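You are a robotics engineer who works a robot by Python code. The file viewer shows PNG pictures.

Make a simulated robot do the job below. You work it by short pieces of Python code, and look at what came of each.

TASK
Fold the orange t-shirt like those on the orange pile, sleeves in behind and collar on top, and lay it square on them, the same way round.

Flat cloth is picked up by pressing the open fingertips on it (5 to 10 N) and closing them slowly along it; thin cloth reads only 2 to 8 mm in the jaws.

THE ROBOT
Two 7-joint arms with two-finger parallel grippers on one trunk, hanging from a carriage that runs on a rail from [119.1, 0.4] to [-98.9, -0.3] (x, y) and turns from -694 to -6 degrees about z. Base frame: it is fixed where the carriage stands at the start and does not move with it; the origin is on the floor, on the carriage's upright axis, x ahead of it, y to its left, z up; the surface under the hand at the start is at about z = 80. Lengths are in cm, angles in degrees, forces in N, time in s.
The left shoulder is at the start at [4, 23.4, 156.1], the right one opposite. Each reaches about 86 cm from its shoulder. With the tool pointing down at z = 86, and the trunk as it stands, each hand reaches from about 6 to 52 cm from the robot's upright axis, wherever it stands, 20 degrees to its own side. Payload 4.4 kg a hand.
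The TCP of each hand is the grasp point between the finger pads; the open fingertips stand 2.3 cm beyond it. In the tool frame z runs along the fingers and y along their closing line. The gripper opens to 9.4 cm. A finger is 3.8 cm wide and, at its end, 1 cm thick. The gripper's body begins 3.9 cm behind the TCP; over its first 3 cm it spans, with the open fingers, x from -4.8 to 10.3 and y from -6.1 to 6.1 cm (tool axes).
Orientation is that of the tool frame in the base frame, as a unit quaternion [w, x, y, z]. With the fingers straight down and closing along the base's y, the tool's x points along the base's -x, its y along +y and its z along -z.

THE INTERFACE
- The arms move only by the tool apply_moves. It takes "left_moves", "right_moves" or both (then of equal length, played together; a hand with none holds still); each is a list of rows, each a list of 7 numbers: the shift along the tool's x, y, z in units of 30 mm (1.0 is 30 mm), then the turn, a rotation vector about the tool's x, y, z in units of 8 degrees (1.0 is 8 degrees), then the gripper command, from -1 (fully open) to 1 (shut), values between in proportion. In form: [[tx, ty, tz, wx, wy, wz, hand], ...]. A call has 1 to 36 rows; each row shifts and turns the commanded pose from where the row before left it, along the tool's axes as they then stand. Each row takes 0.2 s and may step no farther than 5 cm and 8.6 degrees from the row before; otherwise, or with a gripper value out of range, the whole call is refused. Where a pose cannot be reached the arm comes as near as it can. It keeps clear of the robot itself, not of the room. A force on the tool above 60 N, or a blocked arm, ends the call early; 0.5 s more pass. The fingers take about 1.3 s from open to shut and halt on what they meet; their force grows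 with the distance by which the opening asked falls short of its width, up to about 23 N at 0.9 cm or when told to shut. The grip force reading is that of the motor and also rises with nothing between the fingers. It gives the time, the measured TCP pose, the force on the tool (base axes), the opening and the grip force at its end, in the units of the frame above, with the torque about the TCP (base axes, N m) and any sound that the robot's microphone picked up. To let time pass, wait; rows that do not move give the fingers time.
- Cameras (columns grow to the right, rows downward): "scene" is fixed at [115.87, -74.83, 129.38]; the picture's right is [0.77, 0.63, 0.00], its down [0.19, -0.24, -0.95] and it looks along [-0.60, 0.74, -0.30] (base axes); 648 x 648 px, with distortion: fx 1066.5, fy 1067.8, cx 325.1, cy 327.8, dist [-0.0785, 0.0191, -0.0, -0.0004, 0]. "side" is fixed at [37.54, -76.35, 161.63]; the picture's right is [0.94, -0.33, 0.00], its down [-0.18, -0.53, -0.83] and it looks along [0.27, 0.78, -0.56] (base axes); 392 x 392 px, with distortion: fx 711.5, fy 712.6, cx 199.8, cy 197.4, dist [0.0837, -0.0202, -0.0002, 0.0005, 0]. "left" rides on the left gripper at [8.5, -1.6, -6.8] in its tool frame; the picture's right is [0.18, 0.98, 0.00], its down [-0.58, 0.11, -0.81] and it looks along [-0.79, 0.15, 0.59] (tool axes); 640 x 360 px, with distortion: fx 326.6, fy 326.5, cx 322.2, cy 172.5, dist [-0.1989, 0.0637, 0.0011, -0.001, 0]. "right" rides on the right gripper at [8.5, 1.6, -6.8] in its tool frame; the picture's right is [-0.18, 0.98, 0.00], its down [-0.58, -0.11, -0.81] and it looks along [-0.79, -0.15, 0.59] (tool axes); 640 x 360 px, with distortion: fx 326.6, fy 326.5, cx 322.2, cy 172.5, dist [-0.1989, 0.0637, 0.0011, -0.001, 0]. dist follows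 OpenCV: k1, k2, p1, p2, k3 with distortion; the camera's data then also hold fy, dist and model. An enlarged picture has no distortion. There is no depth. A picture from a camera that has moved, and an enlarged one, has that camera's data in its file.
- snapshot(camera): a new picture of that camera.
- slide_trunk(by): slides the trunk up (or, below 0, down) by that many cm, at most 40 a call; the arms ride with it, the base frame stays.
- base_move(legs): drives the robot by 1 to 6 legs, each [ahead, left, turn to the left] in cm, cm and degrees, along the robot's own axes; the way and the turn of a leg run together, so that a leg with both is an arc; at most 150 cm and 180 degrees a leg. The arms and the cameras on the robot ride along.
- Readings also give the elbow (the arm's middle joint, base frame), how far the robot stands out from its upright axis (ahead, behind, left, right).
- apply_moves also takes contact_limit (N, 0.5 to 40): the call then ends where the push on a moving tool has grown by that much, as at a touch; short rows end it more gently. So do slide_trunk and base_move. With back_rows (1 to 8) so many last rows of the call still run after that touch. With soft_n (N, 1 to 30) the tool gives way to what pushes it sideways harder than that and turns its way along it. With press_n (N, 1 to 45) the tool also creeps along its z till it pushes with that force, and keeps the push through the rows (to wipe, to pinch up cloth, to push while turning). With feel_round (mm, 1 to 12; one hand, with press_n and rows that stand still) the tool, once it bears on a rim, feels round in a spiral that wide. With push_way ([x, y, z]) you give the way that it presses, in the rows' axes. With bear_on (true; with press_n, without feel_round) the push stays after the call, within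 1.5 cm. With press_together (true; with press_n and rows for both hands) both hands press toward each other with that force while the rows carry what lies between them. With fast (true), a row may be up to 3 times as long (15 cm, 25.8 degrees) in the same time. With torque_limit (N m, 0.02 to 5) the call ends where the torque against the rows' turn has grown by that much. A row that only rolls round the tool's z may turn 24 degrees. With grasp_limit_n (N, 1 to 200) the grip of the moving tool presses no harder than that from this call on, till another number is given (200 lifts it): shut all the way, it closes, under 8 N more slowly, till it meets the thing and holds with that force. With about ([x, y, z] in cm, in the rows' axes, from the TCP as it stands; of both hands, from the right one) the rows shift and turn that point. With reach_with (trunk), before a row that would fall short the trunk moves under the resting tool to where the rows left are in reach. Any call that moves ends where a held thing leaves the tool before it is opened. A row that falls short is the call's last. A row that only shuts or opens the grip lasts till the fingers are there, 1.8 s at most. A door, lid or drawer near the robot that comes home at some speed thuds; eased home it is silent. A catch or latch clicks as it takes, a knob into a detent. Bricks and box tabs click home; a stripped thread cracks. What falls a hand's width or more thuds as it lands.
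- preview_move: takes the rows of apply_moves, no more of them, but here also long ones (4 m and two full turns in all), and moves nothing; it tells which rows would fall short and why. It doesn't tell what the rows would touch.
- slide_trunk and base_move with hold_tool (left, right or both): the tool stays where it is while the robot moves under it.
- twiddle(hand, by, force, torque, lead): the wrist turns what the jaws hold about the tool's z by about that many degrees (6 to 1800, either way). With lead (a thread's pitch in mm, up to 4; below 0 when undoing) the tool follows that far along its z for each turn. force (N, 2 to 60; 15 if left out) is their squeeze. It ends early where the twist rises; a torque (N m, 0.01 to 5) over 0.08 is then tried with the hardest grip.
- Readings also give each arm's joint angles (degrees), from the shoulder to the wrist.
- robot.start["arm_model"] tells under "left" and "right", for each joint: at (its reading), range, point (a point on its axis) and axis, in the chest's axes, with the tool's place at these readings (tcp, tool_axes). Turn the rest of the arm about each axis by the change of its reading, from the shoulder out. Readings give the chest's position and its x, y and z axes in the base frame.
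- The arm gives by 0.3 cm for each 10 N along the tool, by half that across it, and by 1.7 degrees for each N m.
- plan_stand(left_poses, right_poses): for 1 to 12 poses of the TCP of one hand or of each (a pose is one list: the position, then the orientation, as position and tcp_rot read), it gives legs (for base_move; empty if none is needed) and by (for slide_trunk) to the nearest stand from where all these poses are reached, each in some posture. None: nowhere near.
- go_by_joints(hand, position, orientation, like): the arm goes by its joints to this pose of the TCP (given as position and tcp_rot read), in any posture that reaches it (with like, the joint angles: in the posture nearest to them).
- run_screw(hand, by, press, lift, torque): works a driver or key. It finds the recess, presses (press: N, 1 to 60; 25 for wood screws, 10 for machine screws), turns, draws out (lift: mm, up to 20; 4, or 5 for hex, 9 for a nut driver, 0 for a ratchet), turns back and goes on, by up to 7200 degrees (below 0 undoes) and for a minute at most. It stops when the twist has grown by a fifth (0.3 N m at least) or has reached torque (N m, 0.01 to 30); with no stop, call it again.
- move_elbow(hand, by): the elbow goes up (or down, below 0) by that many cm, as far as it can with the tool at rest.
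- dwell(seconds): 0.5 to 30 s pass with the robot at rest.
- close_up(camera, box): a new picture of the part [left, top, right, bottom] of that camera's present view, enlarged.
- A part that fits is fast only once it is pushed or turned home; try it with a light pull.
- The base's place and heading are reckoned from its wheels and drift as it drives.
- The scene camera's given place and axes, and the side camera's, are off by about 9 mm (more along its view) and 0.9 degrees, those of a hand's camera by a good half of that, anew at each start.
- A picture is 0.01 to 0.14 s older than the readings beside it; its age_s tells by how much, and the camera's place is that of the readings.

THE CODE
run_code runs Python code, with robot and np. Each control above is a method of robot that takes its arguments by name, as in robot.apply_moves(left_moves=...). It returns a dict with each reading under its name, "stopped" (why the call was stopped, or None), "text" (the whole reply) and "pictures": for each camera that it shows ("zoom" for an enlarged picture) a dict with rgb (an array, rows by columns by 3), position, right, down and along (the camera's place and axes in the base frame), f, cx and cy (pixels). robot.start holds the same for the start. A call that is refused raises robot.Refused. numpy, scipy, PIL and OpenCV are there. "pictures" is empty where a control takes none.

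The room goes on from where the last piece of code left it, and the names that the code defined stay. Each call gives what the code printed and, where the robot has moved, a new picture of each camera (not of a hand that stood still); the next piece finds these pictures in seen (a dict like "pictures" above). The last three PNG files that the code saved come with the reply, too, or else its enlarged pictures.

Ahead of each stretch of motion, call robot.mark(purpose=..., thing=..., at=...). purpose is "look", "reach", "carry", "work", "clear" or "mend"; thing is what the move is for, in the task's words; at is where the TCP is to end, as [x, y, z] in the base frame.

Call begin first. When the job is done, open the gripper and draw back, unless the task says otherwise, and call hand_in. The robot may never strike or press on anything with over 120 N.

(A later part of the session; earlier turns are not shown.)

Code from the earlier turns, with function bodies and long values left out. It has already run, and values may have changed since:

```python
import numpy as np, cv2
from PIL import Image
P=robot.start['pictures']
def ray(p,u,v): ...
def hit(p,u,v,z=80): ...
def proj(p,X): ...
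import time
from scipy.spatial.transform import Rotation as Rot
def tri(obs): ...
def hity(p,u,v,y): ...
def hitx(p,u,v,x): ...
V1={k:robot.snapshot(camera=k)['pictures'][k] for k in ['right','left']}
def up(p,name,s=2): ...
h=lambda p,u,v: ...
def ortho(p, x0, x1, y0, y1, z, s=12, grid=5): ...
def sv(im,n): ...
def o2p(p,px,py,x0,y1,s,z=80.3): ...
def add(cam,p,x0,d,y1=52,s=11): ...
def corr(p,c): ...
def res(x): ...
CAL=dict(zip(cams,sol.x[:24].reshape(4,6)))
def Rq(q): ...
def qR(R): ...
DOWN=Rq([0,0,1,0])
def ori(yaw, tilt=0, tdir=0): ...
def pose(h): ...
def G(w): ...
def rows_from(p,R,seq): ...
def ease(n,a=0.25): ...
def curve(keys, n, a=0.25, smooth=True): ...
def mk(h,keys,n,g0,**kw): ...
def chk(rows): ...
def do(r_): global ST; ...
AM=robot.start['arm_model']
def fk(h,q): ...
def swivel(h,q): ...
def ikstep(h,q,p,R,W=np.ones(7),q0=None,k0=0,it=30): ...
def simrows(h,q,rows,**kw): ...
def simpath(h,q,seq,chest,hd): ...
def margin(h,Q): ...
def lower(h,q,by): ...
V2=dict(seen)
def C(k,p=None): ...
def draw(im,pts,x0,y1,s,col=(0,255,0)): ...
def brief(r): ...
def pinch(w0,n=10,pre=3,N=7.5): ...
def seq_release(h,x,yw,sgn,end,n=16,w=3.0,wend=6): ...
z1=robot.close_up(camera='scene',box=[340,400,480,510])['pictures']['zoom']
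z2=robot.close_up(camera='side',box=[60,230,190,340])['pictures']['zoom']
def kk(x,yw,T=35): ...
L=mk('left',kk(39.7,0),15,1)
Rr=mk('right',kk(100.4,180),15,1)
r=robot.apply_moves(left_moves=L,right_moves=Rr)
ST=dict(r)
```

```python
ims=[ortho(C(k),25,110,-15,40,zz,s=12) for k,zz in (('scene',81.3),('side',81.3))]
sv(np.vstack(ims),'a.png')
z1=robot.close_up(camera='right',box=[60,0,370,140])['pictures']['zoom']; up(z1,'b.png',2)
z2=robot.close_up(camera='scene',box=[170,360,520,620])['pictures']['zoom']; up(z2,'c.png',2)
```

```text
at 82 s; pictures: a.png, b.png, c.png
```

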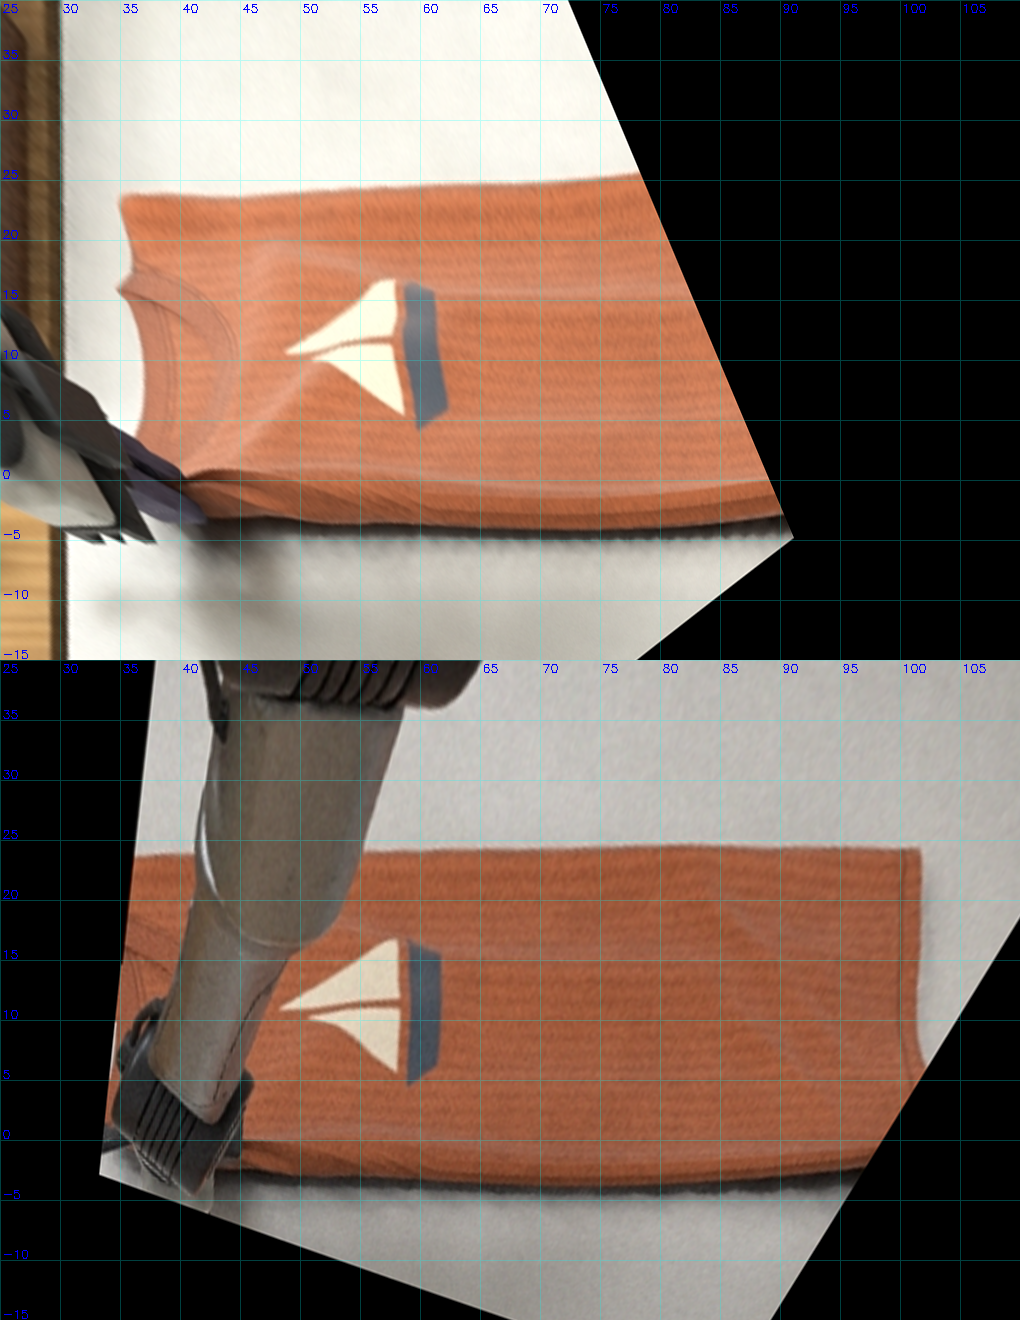

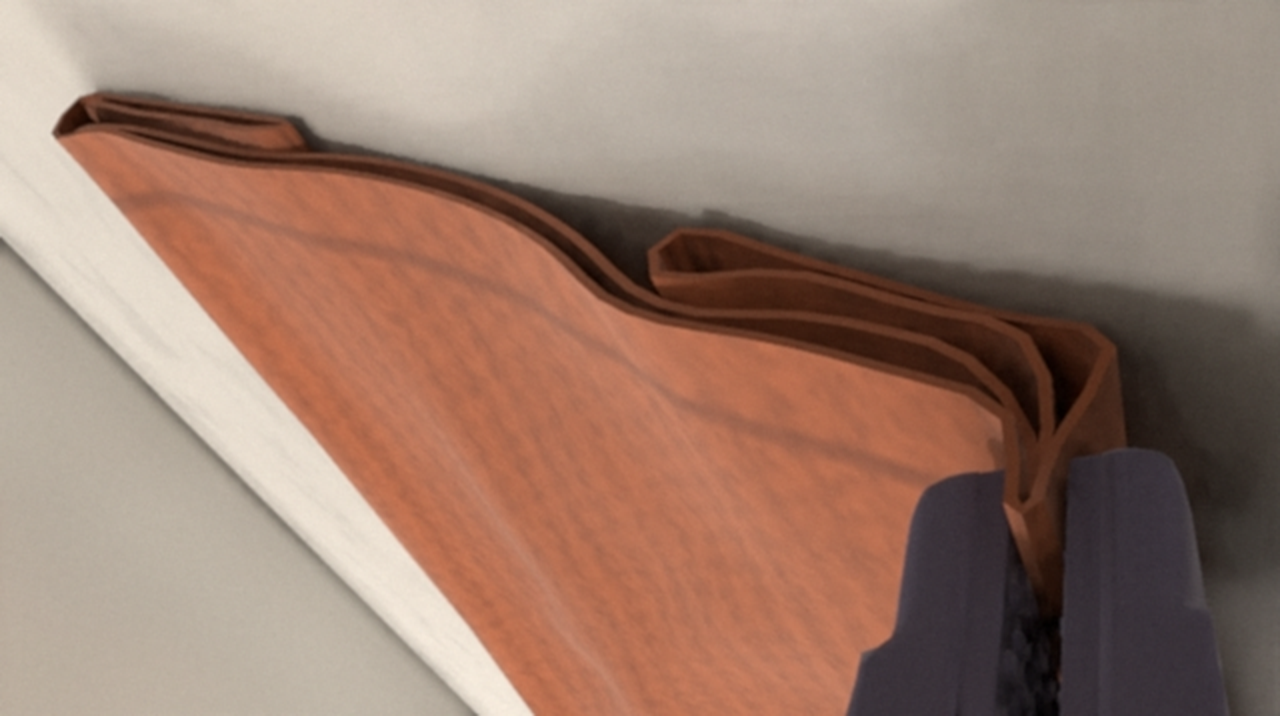

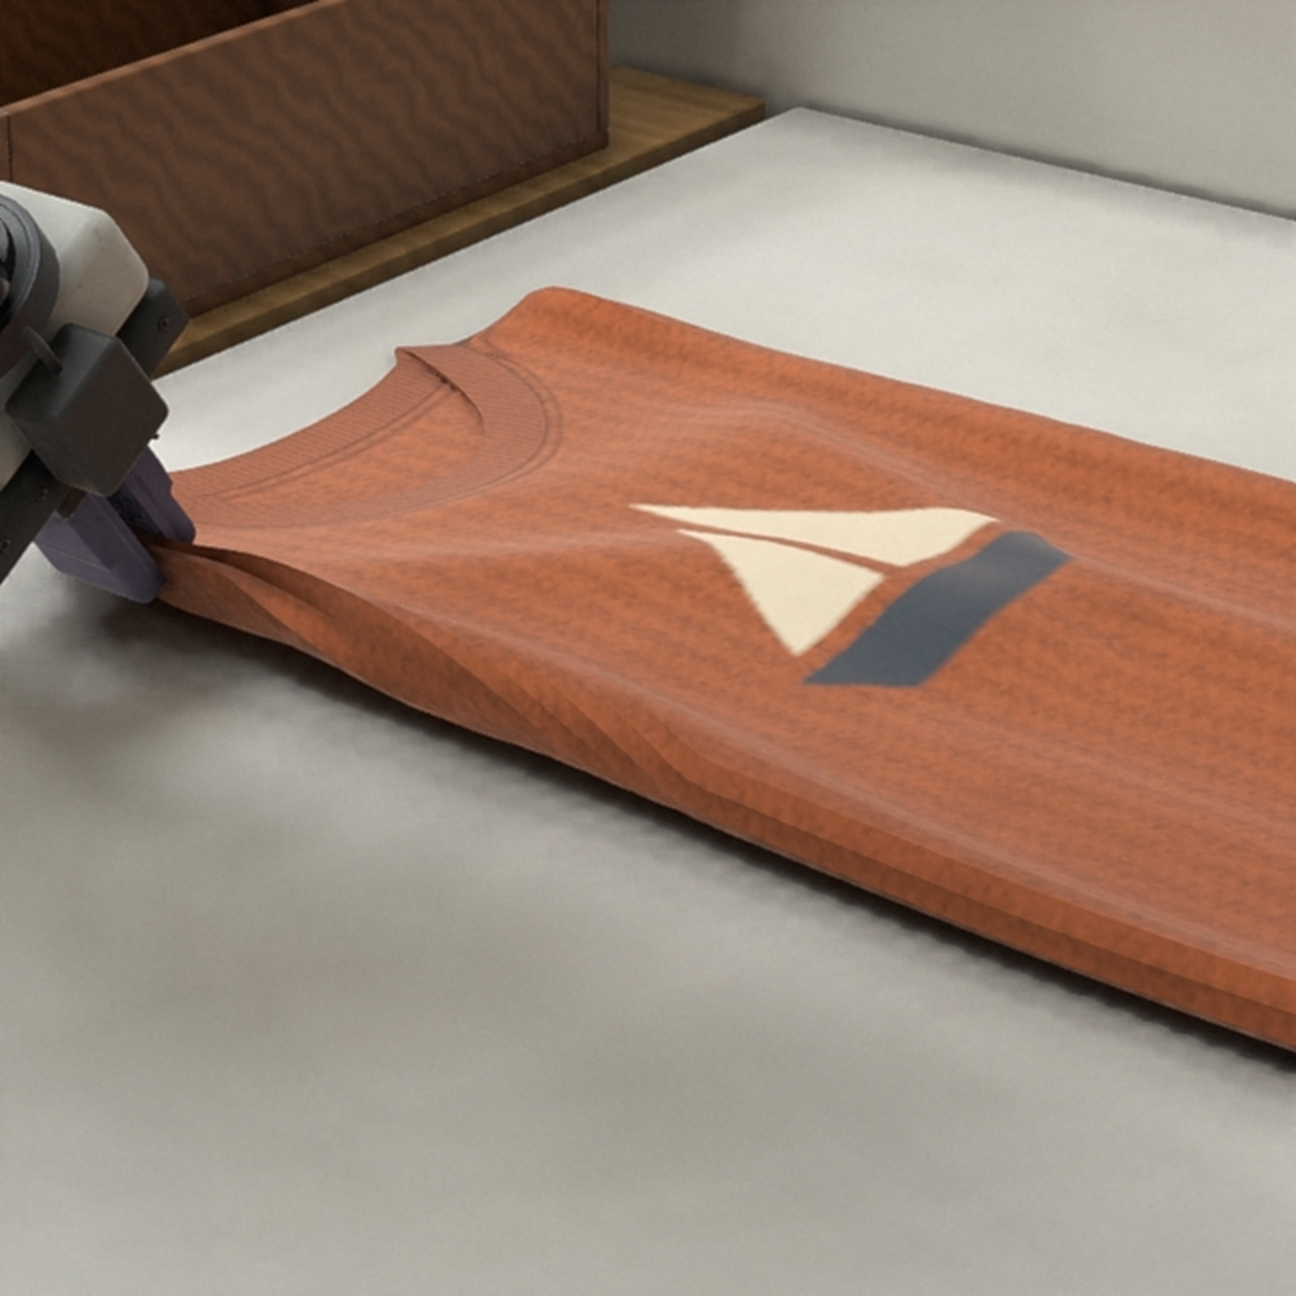

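```python
def skew(a): return np.array([[0,-a[2],a[1]],[a[2],0,-a[0]],[-a[1],a[0],0]])
KM={}
for h_ in ('left','right'):
    m=AM[h_]; ax=np.array(m['axis']); ax/=np.linalg.norm(ax,axis=1)[:,None]
    KM[h_]=(ax,np.array(m['point']),np.array(m['at']),np.array(m['tcp']),Rot.from_matrix(np.array(m['tool_axes']).T).as_matrix(),np.array(m['range']),[skew(a) for a in ax])
def bfk(h,Q):
    ax,pt,at,tcp,TA,rg,K=KM[h]; n=len(Q); R=np.tile(np.eye(3),(n,1,1)); t=np.zeros((n,3)); pts=np.zeros((n,7,3)); axs=np.zeros((n,7,3))
    th=np.radians(Q-at)
    for i in range(7):
        pts[:,i]=R@pt[i]+t; axs[:,i]=R@ax[i]
        R=R@(np.eye(3)+np.sin(th[:,i])[:,None,None]*K[i]+(1-np.cos(th[:,i]))[:,None,None]*(K[i]@K[i]))
        t=pts[:,i]-R@pt[i]
    return R@tcp+t,R@TA,pts,axs
def bik(h,Q,p,R,it=3):
    rg=KM[h][5]
    for _ in range(it):
        pc,Rc,pts,axs=bfk(h,Q); E=R@Rc.transpose(0,2,1)
        e=np.c_[(p-pc)/100,.5*np.c_[E[:,2,1]-E[:,1,2],E[:,0,2]-E[:,2,0],E[:,1,0]-E[:,0,1]]]
        J=np.concatenate([np.cross(axs,(pc[:,None]-pts)/100),axs],2).transpose(0,2,1)
        dq=(J.transpose(0,2,1)@np.linalg.solve(J@J.transpose(0,2,1)+2e-5*np.eye(6),e[...,None]))[...,0]
        Q=Q+np.clip(np.degrees(dq),-15,15)
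    pc,Rc,pts,axs=bfk(h,Q)
    return Q,np.linalg.norm(p-pc,axis=1),pts,pc,Rc
def Rz(a):
    a=np.radians(a); c,s=np.cos(a),np.sin(a); M=np.zeros(a.shape+(3,3)); M[...,0,0]=c;M[...,0,1]=-s;M[...,1,0]=s;M[...,1,1]=c;M[...,2,2]=1; return M
def Rx(a):
    a=np.radians(a); c,s=np.cos(a),np.sin(a); M=np.zeros(a.shape+(3,3)); M[...,1,1]=c;M[...,1,2]=-s;M[...,2,1]=s;M[...,2,2]=c;M[...,0,0]=1; return M
DM=DOWN.as_matrix()
def spheres(pts,pc,Rc):
    s,e,w=pts[:,1],pts[:,3],pts[:,5]
    c=[s+(e-s)*f for f in (.35,.65)]+[e]+[e+(w-e)*f for f in (.25,.5,.75)]+[w,pc-Rc[:,:,2]*7.5,pc+Rc@np.array([9.5,0,-7.5])]
    return np.stack(c,1)
RAD=np.array([6,6,7.8,5.5,4.8,4.8,5.5,6,2.5])
PF=np.array([131.0,-21.6]); PA=104.3; UD=np.array([np.cos(np.radians(PA)),np.sin(np.radians(PA))]); UT=np.array([UD[1],-UD[0]])
HS=8.5
def chain(V,asg,detail=False):
    # V: X0,psi0,z0,peel,X1,psi1,z1,tiltTop,tiltEnd ; states per hand: x,y,z,yaw,tilt in the chest frame
    n=len(V); X0,p0,z0,peel,X1,p1,z1,tT,tE=V.T; o=np.ones(n)
    def rel(x,y,z,yaw,tl,X,ps,zc):
        c,s=np.cos(np.radians(ps)),np.sin(np.radians(ps)); dx=x-X;dy=y-.2
        return np.c_[dx*c+dy*s,-dx*s+dy*c,z-zc,yaw-ps,tl*o]
    out={}
    for h in ('left','right'):
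        sg=1 if (h=='left')==(asg==1) else -1
        yw=-90*sg
        if h=='right' and sg==1: yw=270
        st0=(69.7*o,90.2*o,156.1*o); stP=(X0,p0,z0); stC=(X1,p1,z0); stL=(X1,p1,z1)
        x_,y0_,t0=(39.7,0,-35) if h=='left' else (100.4,180,35)
        def lay(d,z,tl,st): q=PF+sg*HS*UT+d*UD; return rel(q[0]*o,q[1]*o,z*o,yw+PA-180,tl*sg,*st)
        K=[(rel(x_*o,-2.9*o,83.6*o,y0_*o,t0,*st0),st0,0),
           (rel(x_*o,-6*o,91*o,y0_*o,t0*.8,*st0),st0,2),
           (rel(69*o,(10.4+sg*HS)*o,z0-156.1+95,yw*o,0,*stP),st0,10),
           (rel(69*o,(10.4+sg*HS)*o,z0-156.1+95,yw*o,0,*stP),stP,5),
           (rel(69*o,(10.4+sg*HS)*o,83*o,yw*o,0,*stP),stP,3),
           (rel(69-peel,(10.4+sg*HS)*o,103*o,yw*o,tT*sg*.5,*stP),stP,5),
           (rel(69-peel,(10.4+sg*HS)*o,121.5*o,yw*o,tT*sg,*stP),stP,5),
           (lay(38,121.5,tT,stC),stP,6),
           (lay(38,121.5,tT,stC),stC,6),
           (lay(38,121.5,tT,stL),stL,4),
           (lay(19,103,(tT+tE)/2,stL),stL,6),
           (lay(0,87,tE,stL),stL,6),
           (lay(-4,93,tE,stL),stL,2)]
        Q=np.tile(ST[h+'_joint angles'],(n,1)).astype(float); rec=[]
        for i in range(1,len(K)):
            for f in np.arange(1,K[i][2]+1)/K[i][2]:
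                s=K[i-1][0]*(1-f)+K[i][0]*f; st=[a*(1-f)+b*f for a,b in zip(K[i-1][1],K[i][1])]
                Q,err,pts,pc,Rc=bik(h,Q,s[:,:3],Rz(s[:,3])@Rx(-s[:,4])@DM)
                sp=spheres(pts,pc,Rc); W=sp@Rz(st[1]).transpose(0,2,1)+np.c_[st[0],.2*o,st[2]][:,None]
                rg=KM[h][5]; mg=np.minimum(Q-rg[:,0],rg[:,1]-Q); mg[:,3]=np.minimum(Q[:,3]-22,144-Q[:,3])
                wall=np.minimum((49.3-W[...,1]-RAD).min(1),(150-W[...,0]-RAD).min(1))
                lid=np.linalg.norm(np.maximum(0,np.stack([W[...,0]-27,36-W[...,1],W[...,2]-124],-1)),axis=-1)-RAD
                tr=(np.linalg.norm(np.stack([sp[...,0],sp[...,1],np.minimum(0,sp[...,2]+8)],-1),axis=-1)-RAD-10)[:,1:].min(1)
                rec.append((i,Q,err,mg.min(1),np.minimum(wall,lid.min(1)),tr,sp,W))
        out[h]=rec
    seg=np.array([a[0] for a in out['left']])
    aa=np.array([(np.linalg.norm(a[6][:,:,None]-b[6][:,None],axis=-1)-RAD[:,None]-RAD).min((1,2)) for a,b in zip(out['left'],out['right'])])
    g=lambda k:np.array([[a[k] for a in out[h]] for h in out])
    err,mg,wall,tr=g(2),g(3),g(4),g(5)
    if detail: return seg,err,mg,wall,tr,aa,out
    return np.c_[err.max((0,1)),mg.min((0,1)),wall.min((0,1)),tr.min((0,1)),aa.min(0)]
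# tilt sign check: back of hand A must lean to +x at the pinch
print(Rz(np.array(-90.))@Rx(np.array(-30.))@DM@[0,0,-1], ori(0,35,-90).apply([0,0,-1]), Rz(np.array(0.))@Rx(np.array(35.))@DM@[0,0,-1])
lo=np.array([25,-20,145,0,75,-70,125,-25,25]);hi=np.array([75,100,163,20,119,40,163,25,35])
def score(M): return np.minimum.reduce([M[:,1]/2.5,M[:,2]*1.2,M[:,3],M[:,4]*1.3,np.full(len(M),8)])-M[:,0]*5
rng=np.random.default_rng(0); best={}
t0=time.time()
for asg in (1,2):
    V=lo+(hi-lo)*rng.random((2500,9))
    for it in range(7):
        M=chain(V,asg); s=score(M); i=np.argsort(-s)[:60]; E=V[i]; best[asg]=(E,M[i],s[i])
        V=np.clip(np.r_[E,E[rng.integers(60,size=900)]+rng.normal(size=(900,9))*(hi-lo)*.12*.8**it],lo,hi)
    for k in range(5): print(asg,E[k].round(),best[asg][1][k],best[asg][2][k].round(1))
print(time.time()-t0)
```

```text
[0.5  0.   0.87] [ 0.   -0.57  0.82] [ 0.   -0.57  0.82]
1 [ 73.   1. 159.   9. 119. -42. 157.  24.  28.] [  0.03 -10.29  -3.34  -0.48   4.33] -4.3
1 [ 75.   7. 157.   8. 119. -46. 157.  25.  28.] [  0.   -10.52  -3.63  -0.79   4.67] -4.4
1 [ 70.  -4. 156.   8. 118. -45. 157.  23.  28.] [  0.01 -12.34  -4.07  -3.22   4.21] -5.0
1 [ 72.  15. 157.  12. 119. -41. 157.  21.  25.] [  0.   -11.98  -4.13  -0.79   4.76] -5.0
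1 [ 69.  20. 159.  10. 119. -40. 157.  25.  25.] [  0.02 -11.47  -4.09  -0.57   4.84] -5.0
2 [ 75. 100. 152.  15.  91. -16. 140.   2.  28.] [  0.02 -23.01  -4.14  -5.47  -6.12] -9.3
2 [ 75.  96. 157.  20.  89. -20. 137.  11.  35.] [  0.02 -23.5   -6.64  -4.34  -6.75] -9.5
2 [ 74.  89. 155.  17.  88. -24. 135.  12.  33.] [  0.   -23.85  -7.97  -5.69  -7.43] -9.7
2 [ 75.  97. 157.  20.  88. -20. 138.  12.  35.] [  0.08 -23.32  -6.99  -4.27  -6.47] -9.7
2 [ 75.  96. 158.  20.  87. -24. 134.  15.  32.] [  0.   -22.39  -8.17  -3.96  -7.55] -9.8
16.37797975540161
at 82 s; pictures: none, as the robot has not moved
```

```python
def bnull(h,Q,amt):
    pc,Rc,pts,axs=bfk(h,Q)
    J=np.concatenate([np.cross(axs,(pc[:,None]-pts)/100),axs],2).transpose(0,2,1)
    N=np.linalg.svd(J)[2][:,-1]
    ve=(np.cross(axs[:,:3],pts[:,3:4]-pts[:,:3])*N[:,:3,None]).sum(1)
    u=pts[:,5]-pts[:,1]; t=np.cross(u,pts[:,3]-pts[:,1])*(-1 if h=='right' else 1)
    return Q+N*(np.sign((ve*t).sum(1))*amt)[:,None]
NAMES='X0 p0 z0 zc peel X1 p1 z1 z2 tT tE aL aR bL bR cL cR'.split()
def chain(V,asg,detail=False):
    n=len(V); X0,p0,z0,zc,peel,X1,p1,z1,z2,tT,tE,aL,aR,bL,bR,cL,cR=V.T; o=np.ones(n)
    def rel(x,y,z,yaw,tl,X,ps,zc):
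        c,s=np.cos(np.radians(ps)),np.sin(np.radians(ps)); dx=x-X;dy=y-.2
        return np.c_[dx*c+dy*s,-dx*s+dy*c,z-zc,yaw-ps,tl*o]
    out={}
    for h in ('left','right'):
        sg=1 if (h=='left')==(asg==1) else -1
        yw=-90*sg
        if h=='right' and sg==1: yw=270
        st0=(69.7*o,90.2*o,156.1*o); stP=(X0,p0,z0); stU=(X0,p0,zc); stC=(X1,p1,zc); stL=(X1,p1,z1); stM=(X1,p1,z2)
        x_,y0_,t0=(39.7,0,-35) if h=='left' else (100.4,180,35)
        a,b,c=(aL,bL,cL) if h=='left' else (aR,bR,cR)
        def lay(d,z,tl,st): q=PF+sg*HS*UT+d*UD; return rel(q[0]*o,q[1]*o,z*o,yw+PA-180,tl*sg,*st)
        Y=(10.4+sg*HS)*o
        K=[(rel(x_*o,-2.9*o,83.6*o,y0_*o,t0,*st0),st0,0,None),
           (rel(x_*o,-6*o,91*o,y0_*o,t0*.8,*st0),st0,2,None),
           (rel(69*o,Y,z0-156.1+95,yw*o,0,*stP),st0,10,None),
           (rel(69*o,Y,z0-156.1+95,yw*o,0,*stP),st0,4,a),
           (rel(69*o,Y,z0-156.1+95,yw*o,0,*stP),stP,5,None),
           (rel(69*o,Y,83*o,yw*o,0,*stP),stP,3,None),
           (rel(69-peel,Y,103*o,yw*o,tT*sg*.5,*stU),stU,5,None),
           (rel(69-peel,Y,121.5*o,yw*o,tT*sg,*stU),stU,5,None),
           (rel(69-peel,Y,121.5*o,yw*o,tT*sg,*stU),stU,3,b),
           (rel(69-peel,Y,121.5*o,yw*o,tT*sg,*stU),stC,6,None),
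           (lay(38,121.5,tT,stL),stL,7,None),
           (lay(38,121.5,tT,stL),stL,3,c),
           (lay(19,103,(tT+tE)/2,stL),stL,6,None),
           (lay(19,103,(tT+tE)/2,stM),stM,3,None),
           (lay(0,87,tE,stM),stM,6,None),
           (lay(-4,93,tE,stM),stM,2,None)]
        Q=np.tile(ST[h+'_joint angles'],(n,1)).astype(float); rec=[]
        for i in range(1,len(K)):
            for f in np.arange(1,K[i][2]+1)/K[i][2]:
                s=K[i-1][0]*(1-f)+K[i][0]*f; st=[a*(1-f)+b*f for a,b in zip(K[i-1][1],K[i][1])]
                if K[i][3] is not None: Q=bnull(h,Q,K[i][3]/K[i][2])
                Q,err,pts,pc,Rc=bik(h,Q,s[:,:3],Rz(s[:,3])@Rx(-s[:,4])@DM)
                sp=spheres(pts,pc,Rc); W=sp@Rz(st[1]).transpose(0,2,1)+np.c_[st[0],.2*o,st[2]][:,None]
                rg=KM[h][5]; mg=np.minimum(Q-rg[:,0],rg[:,1]-Q); mg[:,3]=np.minimum(Q[:,3]-18,144-Q[:,3])
                wall=np.minimum((49.3-W[...,1]-RAD).min(1),(150-W[...,0]-RAD).min(1))
                lid=np.linalg.norm(np.maximum(0,np.stack([W[...,0]-27,36-W[...,1],W[...,2]-124],-1)),axis=-1)-RAD
                tr=(np.linalg.norm(np.stack([sp[...,0],sp[...,1],np.minimum(0,sp[...,2]+8)],-1),axis=-1)-RAD-10)[:,1:].min(1)
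                rec.append((i,Q,err,mg.min(1),np.minimum(wall,lid.min(1)),tr,sp,W))
        out[h]=rec
    seg=np.array([a[0] for a in out['left']])
    aa=np.array([(np.linalg.norm(a[6][:,:,None]-b[6][:,None],axis=-1)-RAD[:,None]-RAD).min((1,2)) for a,b in zip(out['left'],out['right'])])
    g=lambda k:np.array([[a[k] for a in out[h]] for h in out])
    err,mg,wall,tr=g(2),g(3),g(4),g(5)
    if detail: return seg,err,mg,wall,tr,aa,out
    return np.c_[err.max((0,1)),mg.min((0,1)),wall.min((0,1)),tr.min((0,1)),aa.min(0)]
def show(v,asg):
    seg,err,mg,wall,tr,aa,out=chain(np.array([v],float),asg,True)
    print(dict(zip(NAMES,np.round(v).tolist())))
    for i in np.unique(seg):
        m=seg==i; j=np.where(m)[0][-1]
        print(i,'mg',mg[:,m,0].min(1).round(),'wall',wall[:,m,0].min(1).round(),'tr',tr[:,m,0].min(1).round(),'aa',aa[m,0].min().round(),'e',err[:,m,0].max().round(1),out['left'][j][1][0].round(),out['right'][j][1][0].round())
def search(asg,lo,hi,pen,its=22,n=500,seed=0,V0=None):
    rng=np.random.default_rng(seed); V=lo+(hi-lo)*rng.random((2000,len(lo)))
    if V0 is not None: V=np.r_[np.clip(V0,lo,hi),V[:500]]
    for it in range(its):
        M=chain(V,asg); S=np.c_[M[:,1]/2.5,M[:,2]*1.2,M[:,3],M[:,4]*1.3]
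        s=-np.log(np.exp(-S/2).sum(1))*2-M[:,0]*5-pen(V); i=np.argsort(-s)[:40]; E=V[i]
        d=E[rng.integers(40,size=n)]-E[rng.integers(40,size=n)]
        V=np.clip(np.r_[E,E[rng.integers(20,size=n)]+.6*d+rng.normal(size=(n,len(lo)))*(hi-lo)*.05*.88**it],lo,hi)
    return E,M[i],s[i]
lo=np.array([25,-30,145,145,0,75,-76,125,125,-30,20,-60,-60,-40,-40,-40,-40.]);hi=np.array([85,100,163,163,20,119,40,163,163,30,35,60,60,40,40,40,40.])
t0=time.time(); RES={}
for asg in (1,2):
    RES[asg]=E,M,s=search(asg,lo,hi,lambda V:np.abs(V[:,11:]).sum(1)*.005)
    print(asg,M[0],s[0]); show(E[0],asg)
print(time.time()-t0)
```

```text
1 [ 0.    5.29 -2.56  6.49  4.85] -3.539737791806953
{'X0': 29.0, 'p0': 24.0, 'z0': 148.0, 'zc': 163.0, 'peel': 10.0, 'X1': 93.0, 'p1': -36.0, 'z1': 163.0, 'z2': 142.0, 'tT': 11.0, 'tE': 20.0, 'aL': 46.0, 'aR': 7.0, 'bL': 1.0, 'bR': 1.0, 'cL': 3.0, 'cR': 0.0}
1 mg [ 5. 36.] wall [40. 23.] tr [15. 24.] aa 45.0 e 0.0 [-61.  10.  -1.  90. -35.  -1. -45.] [-30.  48. -74.  89. -64. -52.  36.]
2 mg [10. 39.] wall [-1.  6.] tr [13. 21.] aa 5.0 e 0.0 [ 20.  -4. -40.  59.  10. -76. -77.] [ 19.  25. -61.  83.  30. -73. -16.]
3 mg [22. 43.] wall [-1.  6.] tr [14. 21.] aa 5.0 e 0.0 [ 32.   5. -71.  59.  34. -70. -60.] [ 21.  26. -66.  83.  32. -71. -13.]
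4 mg [28. 44.] wall [-2. 10.] tr [16. 21.] aa 5.0 e 0.0 [ 32.   5. -71.  59.  34. -70. -60.] [ 21.  26. -66.  83.  32. -71. -13.]
5 mg [24. 45.] wall [ 6. 41.] tr [15. 21.] aa 5.0 e 0.0 [ 32.   1. -71.  48.  35. -63. -64.] [ 21.  23. -66.  75.  32. -66. -15.]
6 mg [28. 38.] wall [ 3. 41.] tr [16. 21.] aa 5.0 e 0.0 [ 25.  16. -72.  80.  34. -80. -52.] [ 15.  27. -68.  95.  30. -77.  -6.]
7 mg [ 5. 12.] wall [ 1. 41.] tr [19. 22.] aa 5.0 e 0.0 [  33.   20.  -65.  107.   47. -110.  -42.] [  21.   32.  -60.  123.   47. -103.    4.]
8 mg [ 5. 12.] wall [ 1. 41.] tr [20. 22.] aa 5.0 e 0.0 [  33.   20.  -65.  107.   47. -109.  -42.] [  22.   32.  -60.  123.   47. -102.    5.]
9 mg [ 6. 13.] wall [ 3. 33.] tr [20. 22.] aa 5.0 e 0.0 [  33.   20.  -65.  107.   47. -109.  -42.] [  22.   32.  -60.  123.   47. -102.    5.]
10 mg [6. 6.] wall [-2. 30.] tr [22.  6.] aa 5.0 e 0.0 [ 12.  77. -65. 136.  45. -78. -65.] [   8.  -15.  -85.   97.   17. -106.   40.]
11 mg [8. 8.] wall [-2. 30.] tr [28.  6.] aa 5.0 e 0.0 [ 14.  77. -66. 136.  45. -78. -65.] [   8.  -15.  -85.   97.   17. -106.   40.]
12 mg [14. 12.] wall [ 1. 25.] tr [24.  8.] aa 5.0 e 0.0 [ 24.  35. -70.  87.  42. -82. -77.] [ 15.   2. -73.  78.  31. -76.  16.]
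13 mg [8. 7.] wall [ 3. 25.] tr [25. 14.] aa 5.0 e 0.0 [  33.   46.  -62.  120.   56. -107.  -65.] [  21.    2.  -68.  112.   37. -108.   31.]
14 mg [ 9. 11.] wall [-2. 20.] tr [19. 15.] aa 5.0 e 0.0 [ 42.  11. -70.  56.  47. -91. -85.] [ 25.  13. -59.  80.  48. -83.  -1.]
15 mg [17. 24.] wall [-3. 19.] tr [19. 19.] aa 5.0 e 0.0 [ 47.   8. -68.  57.  49. -98. -84.] [ 29.  17. -56.  86.  53. -91.  -0.]
2 [ 0.   -4.71 -2.63  2.94  0.75] -4.96694772821468
{'X0': 85.0, 'p0': 100.0, 'z0': 145.0, 'zc': 161.0, 'peel': 2.0, 'X1': 110.0, 'p1': -37.0, 'z1': 161.0, 'z2': 150.0, 'tT': 13.0, 'tE': 22.0, 'aL': 54.0, 'aR': 2.0, 'bL': 34.0, 'bR': 13.0, 'cL': 36.0, 'cR': 9.0}
1 mg [ 5. 36.] wall [40. 23.] tr [15. 24.] aa 45.0 e 0.0 [-61.  10.  -1.  90. -35.  -1. -45.] [-30.  48. -74.  89. -64. -52.  36.]
2 mg [ 2. 21.] wall [36. 16.] tr [ 5. 12.] aa 5.0 e 0.0 [-50. -21.   4. 109. -12. -57. -22.] [ 24.  -2. -94.  74.  24. -76. -82.]
3 mg [10. 21.] wall [36. 16.] tr [ 8. 12.] aa 5.0 e 0.0 [-46.   8. -21. 109. -11. -64.  16.] [ 25.  -2. -95.  74.  26. -76. -81.]
4 mg [20. 21.] wall [38. 17.] tr [15. 12.] aa 5.0 e 0.0 [-46.   8. -21. 109. -11. -64.  16.] [ 25.  -2. -95.  74.  26. -76. -81.]
5 mg [20. 20.] wall [41. 18.] tr [14. 12.] aa 5.0 e 0.0 [-45.   8. -21. 108. -11. -63.  16.] [ 24.  -3. -95.  72.  25. -74. -82.]
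6 mg [17. 20.] wall [41. 18.] tr [15. 12.] aa 5.0 e 0.0 [-49.   9. -21. 116. -17. -70.  16.] [ 25.  -2. -94.  80.  25. -75. -80.]
7 mg [-5. 18.] wall [41. 14.] tr [ 6. 13.] aa 5.0 e 0.0 [-58.   6. -29. 149. -33. -95.   9.] [ 32.   0. -87. 111.  30. -97. -72.]
8 mg [-5. 19.] wall [41. 11.] tr [ 6. 13.] aa 5.0 e 0.0 [ -46.   23.  -42.  149.  -27. -106.   29.] [ 39.   0. -93. 111.  35. -93. -66.]
9 mg [-5. 22.] wall [1. 7.] tr [ 6. 13.] aa 5.0 e 0.0 [ -46.   23.  -42.  149.  -27. -106.   29.] [ 39.   0. -93. 111.  35. -93. -66.]
10 mg [-4. -2.] wall [1. 6.] tr [3. 6.] aa 3.0 e 0.0 [-70.   5. -35. 144. -35. -92.  76.] [  40.  -25. -110.   93.   50.  -85. -108.]
11 mg [-0. -4.] wall [-1.  8.] tr [3. 6.] aa 5.0 e 0.0 [ -55.   20.  -50.  144.  -29. -105.   97.] [  45.  -27. -113.   93.   55.  -81. -105.]
12 mg [6. 1.] wall [3. 3.] tr [5. 8.] aa 3.0 e 0.0 [-25.  -3. -42.  98. -18. -99.  93.] [  45.   -5. -117.   78.   59.  -53. -135.]
13 mg [-2. 20.] wall [19.  3.] tr [ 9. 15.] aa 4.0 e 0.0 [ -28.   -4.  -46.  118.  -23. -117.   89.] [  54.   -2. -112.   98.   60.  -64. -123.]
14 mg [-1. -5.] wall [19. -2.] tr [ 4. 17.] aa 2.0 e 0.0 [  5. -24. -34.  49. -16. -91.  96.] [  47.    6. -110.   60.   85.  -47. -177.]
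15 mg [-4. -3.] wall [19. -3.] tr [ 3. 19.] aa 1.0 e 0.0 [   7.  -27.  -34.   55.  -16. -100.   95.] [  54.   13. -109.   72.   86.  -52. -173.]
35.68351101875305
at 82 s; pictures: none, as the robot has not moved
```

```python
c=corr(V1['right'],CAL['right'])
a=ortho(c,135,175,-100,-40,0,s=10); b=ortho(corr(P['right'],CAL['right']),135,175,-100,-40,0,s=10)
sv(np.hstack([a,b]),'a.png')
cl=corr(V1['left'],CAL['left'])
up(V1['z'],'b.png',2)
im=Image.fromarray(V2['left']['rgb']).crop((440,100,640,300)).resize((800,800),Image.LANCZOS); im.save('c.png')
```

```text
at 82 s; pictures: a.png, b.png, c.png
```

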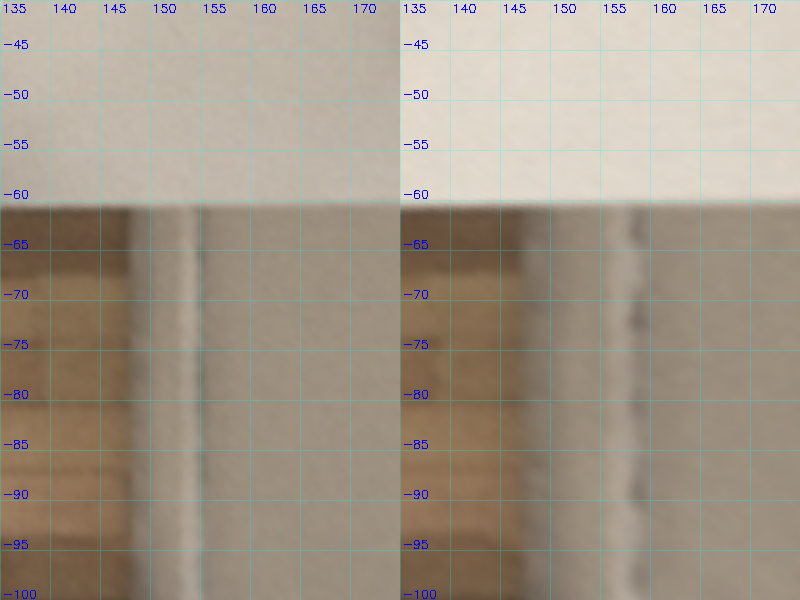

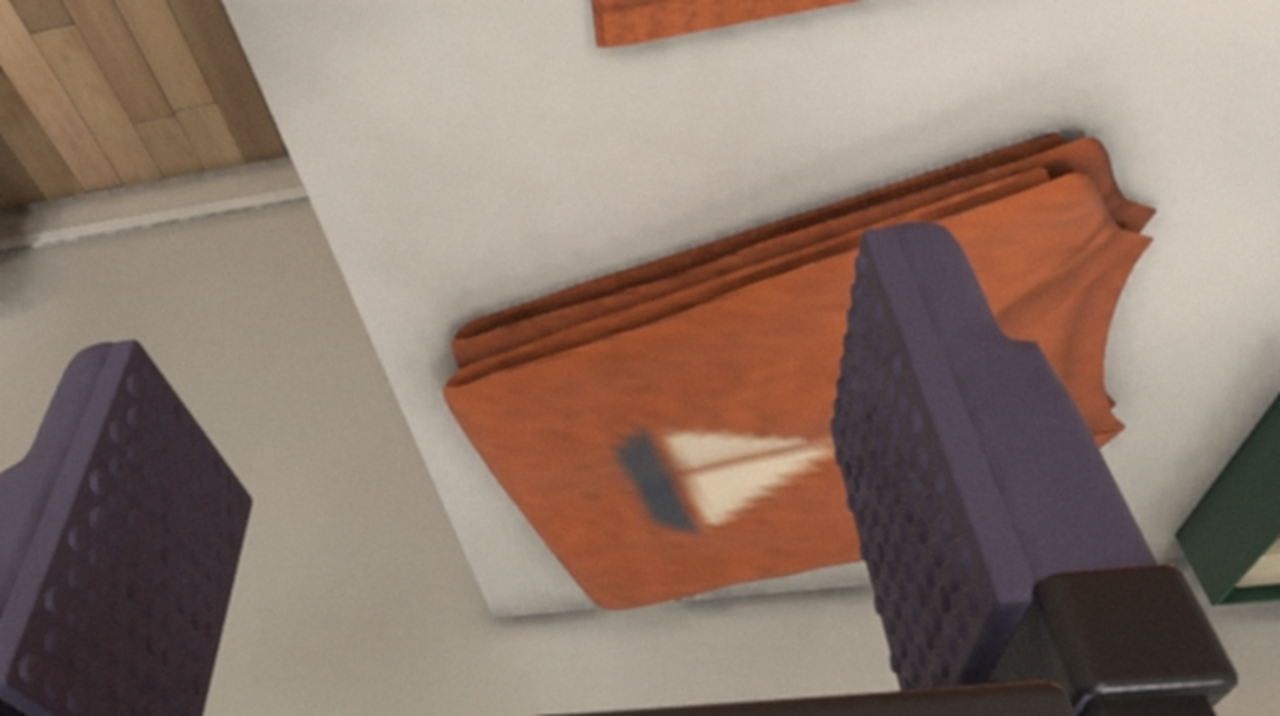

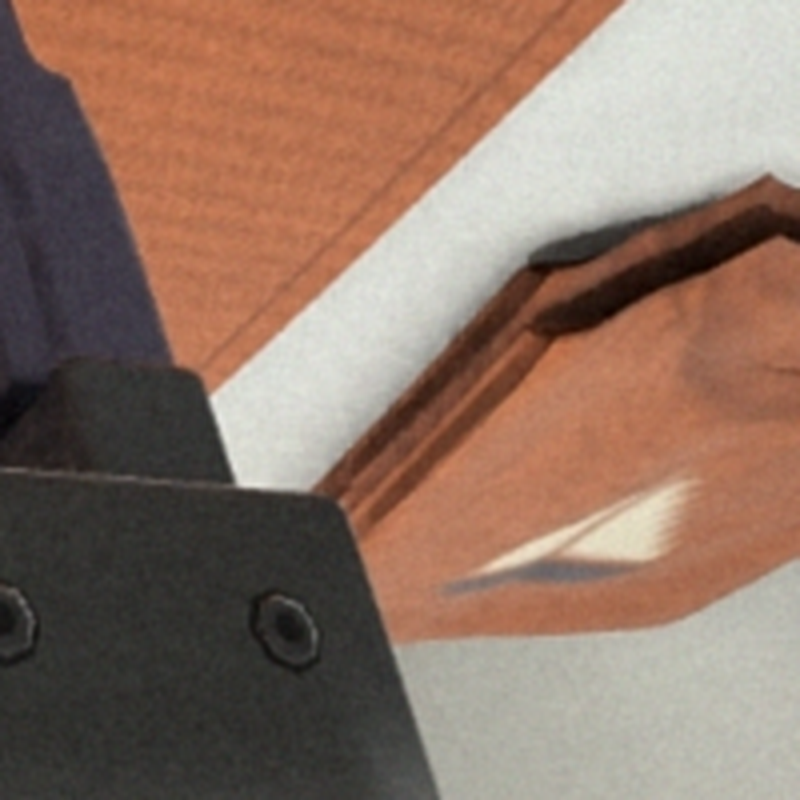

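```python
HS=9.6
RAD=np.array([6,6,7.8,5.5,4.8,4.8,5.3,5.6,2.3,1.5])
def spheres(pts,pc,Rc):
    s,e,w=pts[:,1],pts[:,3],pts[:,5]
    c=[s+(e-s)*f for f in (.35,.65)]+[e]+[e+(w-e)*f for f in (.25,.5,.75)]+[w,pc-Rc[:,:,2]*7.5,pc+Rc@np.array([9.2,0,-7.5]),pc+Rc[:,:,2]*1.2]
    return np.stack(c,1)
NAMES='X0 p0 z0 zc peel X1 p1 z1 z2 tT tE m aL aR bL bR cL cR'.split()
def chain(V,asg,detail=False):
    n=len(V); X0,p0,z0,zc,peel,X1,p1,z1,z2,tT,tE,mm,aL,aR,bL,bR,cL,cR=V.T; o=np.ones(n)
    def rel(x,y,z,yaw,tl,X,ps,zc):
        c,s=np.cos(np.radians(ps)),np.sin(np.radians(ps)); dx=x-X;dy=y-.2
        return np.c_[dx*c+dy*s,-dx*s+dy*c,z-zc,yaw-ps,tl*o]
    out={}
    for h in ('left','right'):
        sg=1 if (h=='left')==(asg==1) else -1
        yw=90
        st0=(69.7*o,90.2*o,156.1*o); stB=(X0,p0,156.1*o); stP=(X0,p0,z0); stU=(X0,p0,zc); stC=(X1,p1,zc); stL=(X1,p1,z1); stM=(X1,p1,z2)
        x_,y0_,t0=(39.7,0,-35) if h=='left' else (100.4,180,35)
        a,b,c=(aL,bL,cL) if h=='left' else (aR,bR,cR)
        def lay(d,z,tl,st): q=PF+sg*HS*UT+d*UD; return rel(q[0]*o,q[1]*o,z*o,yw+PA-180,-tl,*st)
        Y=(10.4+sg*HS)*o
        k1=rel(x_*o,-6*o,91*o,y0_*o,t0*.8,*st0); k2=rel(69*o,Y,z0-156.1+97,yw*o,0,*stP); km=k1+(k2-k1)*(mm/100)[:,None]; km[:,2]=97-156.1
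        K=[(rel(x_*o,-2.9*o,83.6*o,y0_*o,t0,*st0),st0,0,None),
           (k1,st0,2,None),(km,st0,8,None),(km,st0,4,a),(km,stB,7,None),(k2,stB,5,None),(k2,stP,1,None),
           (rel(69*o,Y,83*o,yw*o,0,*stP),stP,3,None),
           (rel(69-peel,Y,103*o,yw*o,-tT*.5,*stU),stU,5,None),
           (rel(69-peel,Y,121.5*o,yw*o,-tT,*stU),stU,5,None),
           (rel(69-peel,Y,121.5*o,yw*o,-tT,*stU),stU,3,b),
           (rel(69-peel,Y,121.5*o,yw*o,-tT,*stU),stC,7,None),
           (lay(37.5,121.5,tT,stL),stL,7,None),
           (lay(37.5,121.5,tT,stL),stL,3,c),
           (lay(19,103,(tT+tE)/2,stL),stL,6,None),
           (lay(19,103,(tT+tE)/2,stM),stM,3,None),
           (lay(0,87,tE,stM),stM,6,None),
           (lay(-3,92,tE,stM),stM,2,None)]
        Q=np.tile(ST[h+'_joint angles'],(n,1)).astype(float); rec=[]
        for i in range(1,len(K)):
            for f in np.arange(1,K[i][2]+1)/K[i][2]:
                s=K[i-1][0]*(1-f)+K[i][0]*f; st=[a*(1-f)+b*f for a,b in zip(K[i-1][1],K[i][1])]
                if K[i][3] is not None: Q=bnull(h,Q,K[i][3]/K[i][2])
                Q,err,pts,pc,Rc=bik(h,Q,s[:,:3],Rz(s[:,3])@Rx(-s[:,4])@DM)
                sp=spheres(pts,pc,Rc); W=sp@Rz(st[1]).transpose(0,2,1)+np.c_[st[0],.2*o,st[2]][:,None]
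                rg=KM[h][5]; mg=np.minimum(Q-rg[:,0],rg[:,1]-Q); mg[:,3]=np.minimum(Q[:,3]-18,144-Q[:,3])
                wall=np.minimum((49.3-W[...,1]-RAD).min(1),(149.3-W[...,0]-RAD+np.array([0,0,0,0,0,0,2,2,2,2])).min(1))
                lid=np.linalg.norm(np.maximum(0,np.stack([W[...,0]-27,36-W[...,1],W[...,2]-124],-1)),axis=-1)-RAD
                box=np.linalg.norm(np.maximum(0,np.stack([W[...,0]-26.5,W[...,2]-90.5],-1)),axis=-1)-RAD+2
                tr=(np.linalg.norm(np.stack([sp[...,0],sp[...,1],np.minimum(0,sp[...,2]+8)],-1),axis=-1)-RAD-10)[:,1:].min(1)
                rec.append((i,Q,err,mg.min(1),np.minimum(wall,np.minimum(lid,box).min(1)),tr,sp,W))
        out[h]=rec
    seg=np.array([a[0] for a in out['left']])
    EX=np.zeros((10,10)); EX[6:,6:]=3
    aa=np.array([(np.linalg.norm(a[6][:,:,None]-b[6][:,None],axis=-1)-RAD[:,None]-RAD+EX).min((1,2)) for a,b in zip(out['left'],out['right'])])
    g=lambda k:np.array([[a[k] for a in out[h]] for h in out])
    err,mg,wall,tr=g(2),g(3),g(4),g(5)
    if detail: return seg,err,mg,wall,tr,aa,out
    return np.c_[err.max((0,1)),mg[:,2:].min((0,1)),wall.min((0,1)),tr.min((0,1)),aa.min(0)]
lo=np.array([30,-30,140,145,0,70,-76,125,125,-30,10,0,-60,-60,-40,-40,-40,-40.]);hi=np.array([85,100,163,163,20,119,40,163,163,30,35,100,60,60,40,40,40,40.])
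t0=time.time(); RES={}
for seed in (0,1):
    RES[seed]=E,M,s=search(1,lo,hi,lambda V:np.abs(V[:,12:]).sum(1)*.01,its=30,seed=seed)
    print(M[0],s[0]); show(E[0],1)
print(time.time()-t0)
```

```text
[0.   0.56 4.07 4.3  3.74] -1.088614886590419
{'X0': 63.0, 'p0': 32.0, 'z0': 147.0, 'zc': 163.0, 'peel': 16.0, 'X1': 112.0, 'p1': -40.0, 'z1': 163.0, 'z2': 159.0, 'tT': 30.0, 'tE': 13.0, 'm': 46.0, 'aL': 60.0, 'aR': -2.0, 'bL': 12.0, 'bR': 0.0, 'cL': 0.0, 'cR': -1.0}
1 mg [ 5. 36.] wall [ 5. 23.] tr [15. 24.] aa 45.0 e 0.0 [-61.  10.  -1.  90. -35.  -1. -45.] [-30.  48. -74.  89. -64. -52.  36.]
2 mg [ 5. 33.] wall [ 9. 23.] tr [ 6. 23.] aa 24.0 e 0.0 [-54. -18.   6. 114. -22. -50. -28.] [-27.  40. -71. 111. -31. -69.  12.]
3 mg [12. 33.] wall [22. 27.] tr [ 9. 23.] aa 25.0 e 0.0 [-50.  14. -20. 114. -24. -65.  12.] [-28.  40. -69. 111. -31. -68.  11.]
4 mg [16. 33.] wall [14. 29.] tr [17. 23.] aa 29.0 e 0.0 [-50.  14. -20. 114. -24. -65.  12.] [-28.  40. -69. 111. -31. -68.  11.]
5 mg [ 3. 33.] wall [17. 41.] tr [ 5. 17.] aa 5.0 e 0.0 [-37. -20.   1. 110. -17. -72.  50.] [-20.  17. -63. 105. -11. -81.   7.]
6 mg [ 3. 34.] wall [24. 39.] tr [ 5. 17.] aa 5.0 e 0.0 [-37. -20.   1. 110. -17. -72.  50.] [-20.  17. -63. 105. -11. -81.   7.]
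7 mg [ 3. 37.] wall [24. 39.] tr [ 5. 16.] aa 5.0 e 0.0 [-33. -19.   3.  99. -16. -65.  52.] [-18.  15. -63.  94. -10. -72.   8.]
8 mg [ 5. 32.] wall [24. 29.] tr [ 6. 14.] aa 5.0 e 0.0 [-49. -15.   7. 112. -16. -73.  49.] [-28.   9. -69.  93.  -9. -72.  11.]
9 mg [ 1. 16.] wall [24. 30.] tr [5. 4.] aa 4.0 e 0.0 [ -55.  -20.   -2.  143.  -36. -107.   40.] [-34.  10. -70. 126.   1. -99.   8.]
10 mg [ 1. 16.] wall [24. 40.] tr [6. 4.] aa 4.0 e 0.0 [ -54.  -13.   -6.  143.  -32. -112.   47.] [-34.  10. -70. 126.   1. -99.   8.]
11 mg [ 1. 16.] wall [15. 34.] tr [8. 4.] aa 5.0 e 0.0 [ -54.  -13.   -6.  143.  -32. -112.   47.] [-34.  10. -70. 126.   1. -99.   8.]
12 mg [ 1. 16.] wall [13. 32.] tr [8. 4.] aa 4.0 e 0.0 [ -50.  -10.   -2.  143.  -29. -114.   42.] [-34.   5. -70. 122.  -1. -98.  11.]
13 mg [ 1. 17.] wall [13. 32.] tr [9. 5.] aa 4.0 e 0.0 [ -50.  -10.   -2.  143.  -29. -114.   43.] [-34.   5. -70. 122.  -1. -98.  10.]
14 mg [ 3. 19.] wall [ 9. 28.] tr [6. 7.] aa 4.0 e 0.0 [-23. -16.  -4.  99. -29. -94.  57.] [-18.  15. -52. 101.  16. -80.  -4.]
15 mg [ 6. 28.] wall [ 9. 28.] tr [ 6. 16.] aa 5.0 e 0.0 [ -25.  -17.   -6.  107.  -31. -100.   54.] [-19.  16. -52. 110.  15. -87.  -1.]
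16 mg [ 3. 32.] wall [ 5. 23.] tr [ 5. 17.] aa 5.0 e 0.0 [ 13. -20.  -1.  36. -28. -65.  77.] [ -2.  16. -45.  71.  25. -63. -20.]
17 mg [ 1. 41.] wall [ 4. 23.] tr [ 6. 18.] aa 5.0 e 0.0 [ 11. -22.  -2.  49. -28. -75.  74.] [ -1.  20. -43.  83.  28. -72. -19.]
[0.   0.43 4.13 4.76 2.8 ] -1.178363940529943
{'X0': 69.0, 'p0': 40.0, 'z0': 151.0, 'zc': 163.0, 'peel': 13.0, 'X1': 110.0, 'p1': -44.0, 'z1': 163.0, 'z2': 155.0, 'tT': 30.0, 'tE': 12.0, 'm': 43.0, 'aL': 60.0, 'aR': 0.0, 'bL': 4.0, 'bR': -0.0, 'cL': 1.0, 'cR': -7.0}
1 mg [ 5. 36.] wall [ 5. 23.] tr [15. 24.] aa 45.0 e 0.0 [-61.  10.  -1.  90. -35.  -1. -45.] [-30.  48. -74.  89. -64. -52.  36.]
2 mg [ 5. 35.] wall [ 9. 23.] tr [ 8. 23.] aa 25.0 e 0.0 [-57. -13.   4. 113. -21. -46. -30.] [-30.  38. -71. 109. -36. -70.  16.]
3 mg [ 9. 35.] wall [20. 27.] tr [11. 23.] aa 26.0 e 0.0 [-52.  18. -22. 113. -26. -61.  11.] [-30.  38. -71. 109. -36. -70.  16.]
4 mg [14. 35.] wall [18. 29.] tr [18. 23.] aa 29.0 e 0.0 [-52.  18. -22. 113. -26. -61.  11.] [-30.  38. -71. 109. -36. -70.  16.]
5 mg [ 8. 35.] wall [21. 41.] tr [ 7. 15.] aa 5.0 e 0.0 [-41. -15.  -1. 112. -13. -71.  45.] [-26.  12. -64. 101. -19. -79.  17.]
6 mg [ 8. 35.] wall [24. 40.] tr [ 7. 15.] aa 5.0 e 0.0 [-41. -15.  -1. 112. -13. -71.  45.] [-26.  12. -64. 101. -19. -79.  17.]
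7 mg [ 9. 31.] wall [24. 39.] tr [ 7. 14.] aa 5.0 e 0.0 [-33. -13.   1.  92. -12. -58.  48.] [-22.   8. -63.  81. -17. -65.  20.]
8 mg [10. 28.] wall [24. 32.] tr [ 8. 12.] aa 5.0 e 0.0 [-48. -11.   4. 112. -16. -74.  45.] [-30.   5. -68.  89. -12. -69.  19.]
9 mg [ 1. 21.] wall [24. 34.] tr [7. 5.] aa 3.0 e 0.0 [ -53.  -15.   -4.  143.  -36. -108.   37.] [-37.   8. -70. 123.  -3. -93.  14.]
10 mg [ 1. 21.] wall [24. 42.] tr [7. 5.] aa 3.0 e 0.0 [ -53.  -13.   -5.  143.  -35. -110.   39.] [-37.   8. -70. 123.  -3. -93.  14.]
11 mg [ 1. 21.] wall [14. 34.] tr [8. 5.] aa 3.0 e 0.0 [ -53.  -13.   -5.  143.  -35. -110.   39.] [-37.   8. -70. 123.  -3. -93.  14.]
12 mg [ 0. 14.] wall [13. 32.] tr [8. 5.] aa 3.0 e 0.0 [ -49.  -13.    5.  144.  -28. -114.   39.] [ -31.    3.  -70.  120.    1. -101.    8.]
13 mg [ 0. 14.] wall [13. 32.] tr [8. 5.] aa 3.0 e 0.0 [ -49.  -12.    5.  144.  -27. -114.   40.] [ -35.    1.  -67.  120.   -1. -101.    4.]
14 mg [ 3. 16.] wall [ 9. 28.] tr [6. 8.] aa 4.0 e 0.0 [-22. -17.   2. 100. -28. -94.  55.] [-18.   9. -50.  98.  13. -83. -10.]
15 mg [ 4. 19.] wall [ 9. 28.] tr [ 5. 14.] aa 5.0 e 0.0 [ -25.  -19.   -1.  114.  -31. -105.   50.] [-19.  10. -50. 113.  12. -96.  -6.]
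16 mg [ 3. 23.] wall [ 5. 23.] tr [ 5. 15.] aa 5.0 e 0.0 [  7. -19.   3.  54. -27. -73.  70.] [ -1.  11. -42.  76.  20. -72. -23.]
17 mg [ 1. 35.] wall [ 4. 23.] tr [ 6. 16.] aa 5.0 e 0.0 [  7. -22.   2.  62. -28. -82.  68.] [ -1.  15. -40.  86.  23. -80. -22.]
56.99511766433716
at 82 s; pictures: none, as the robot has not moved
```

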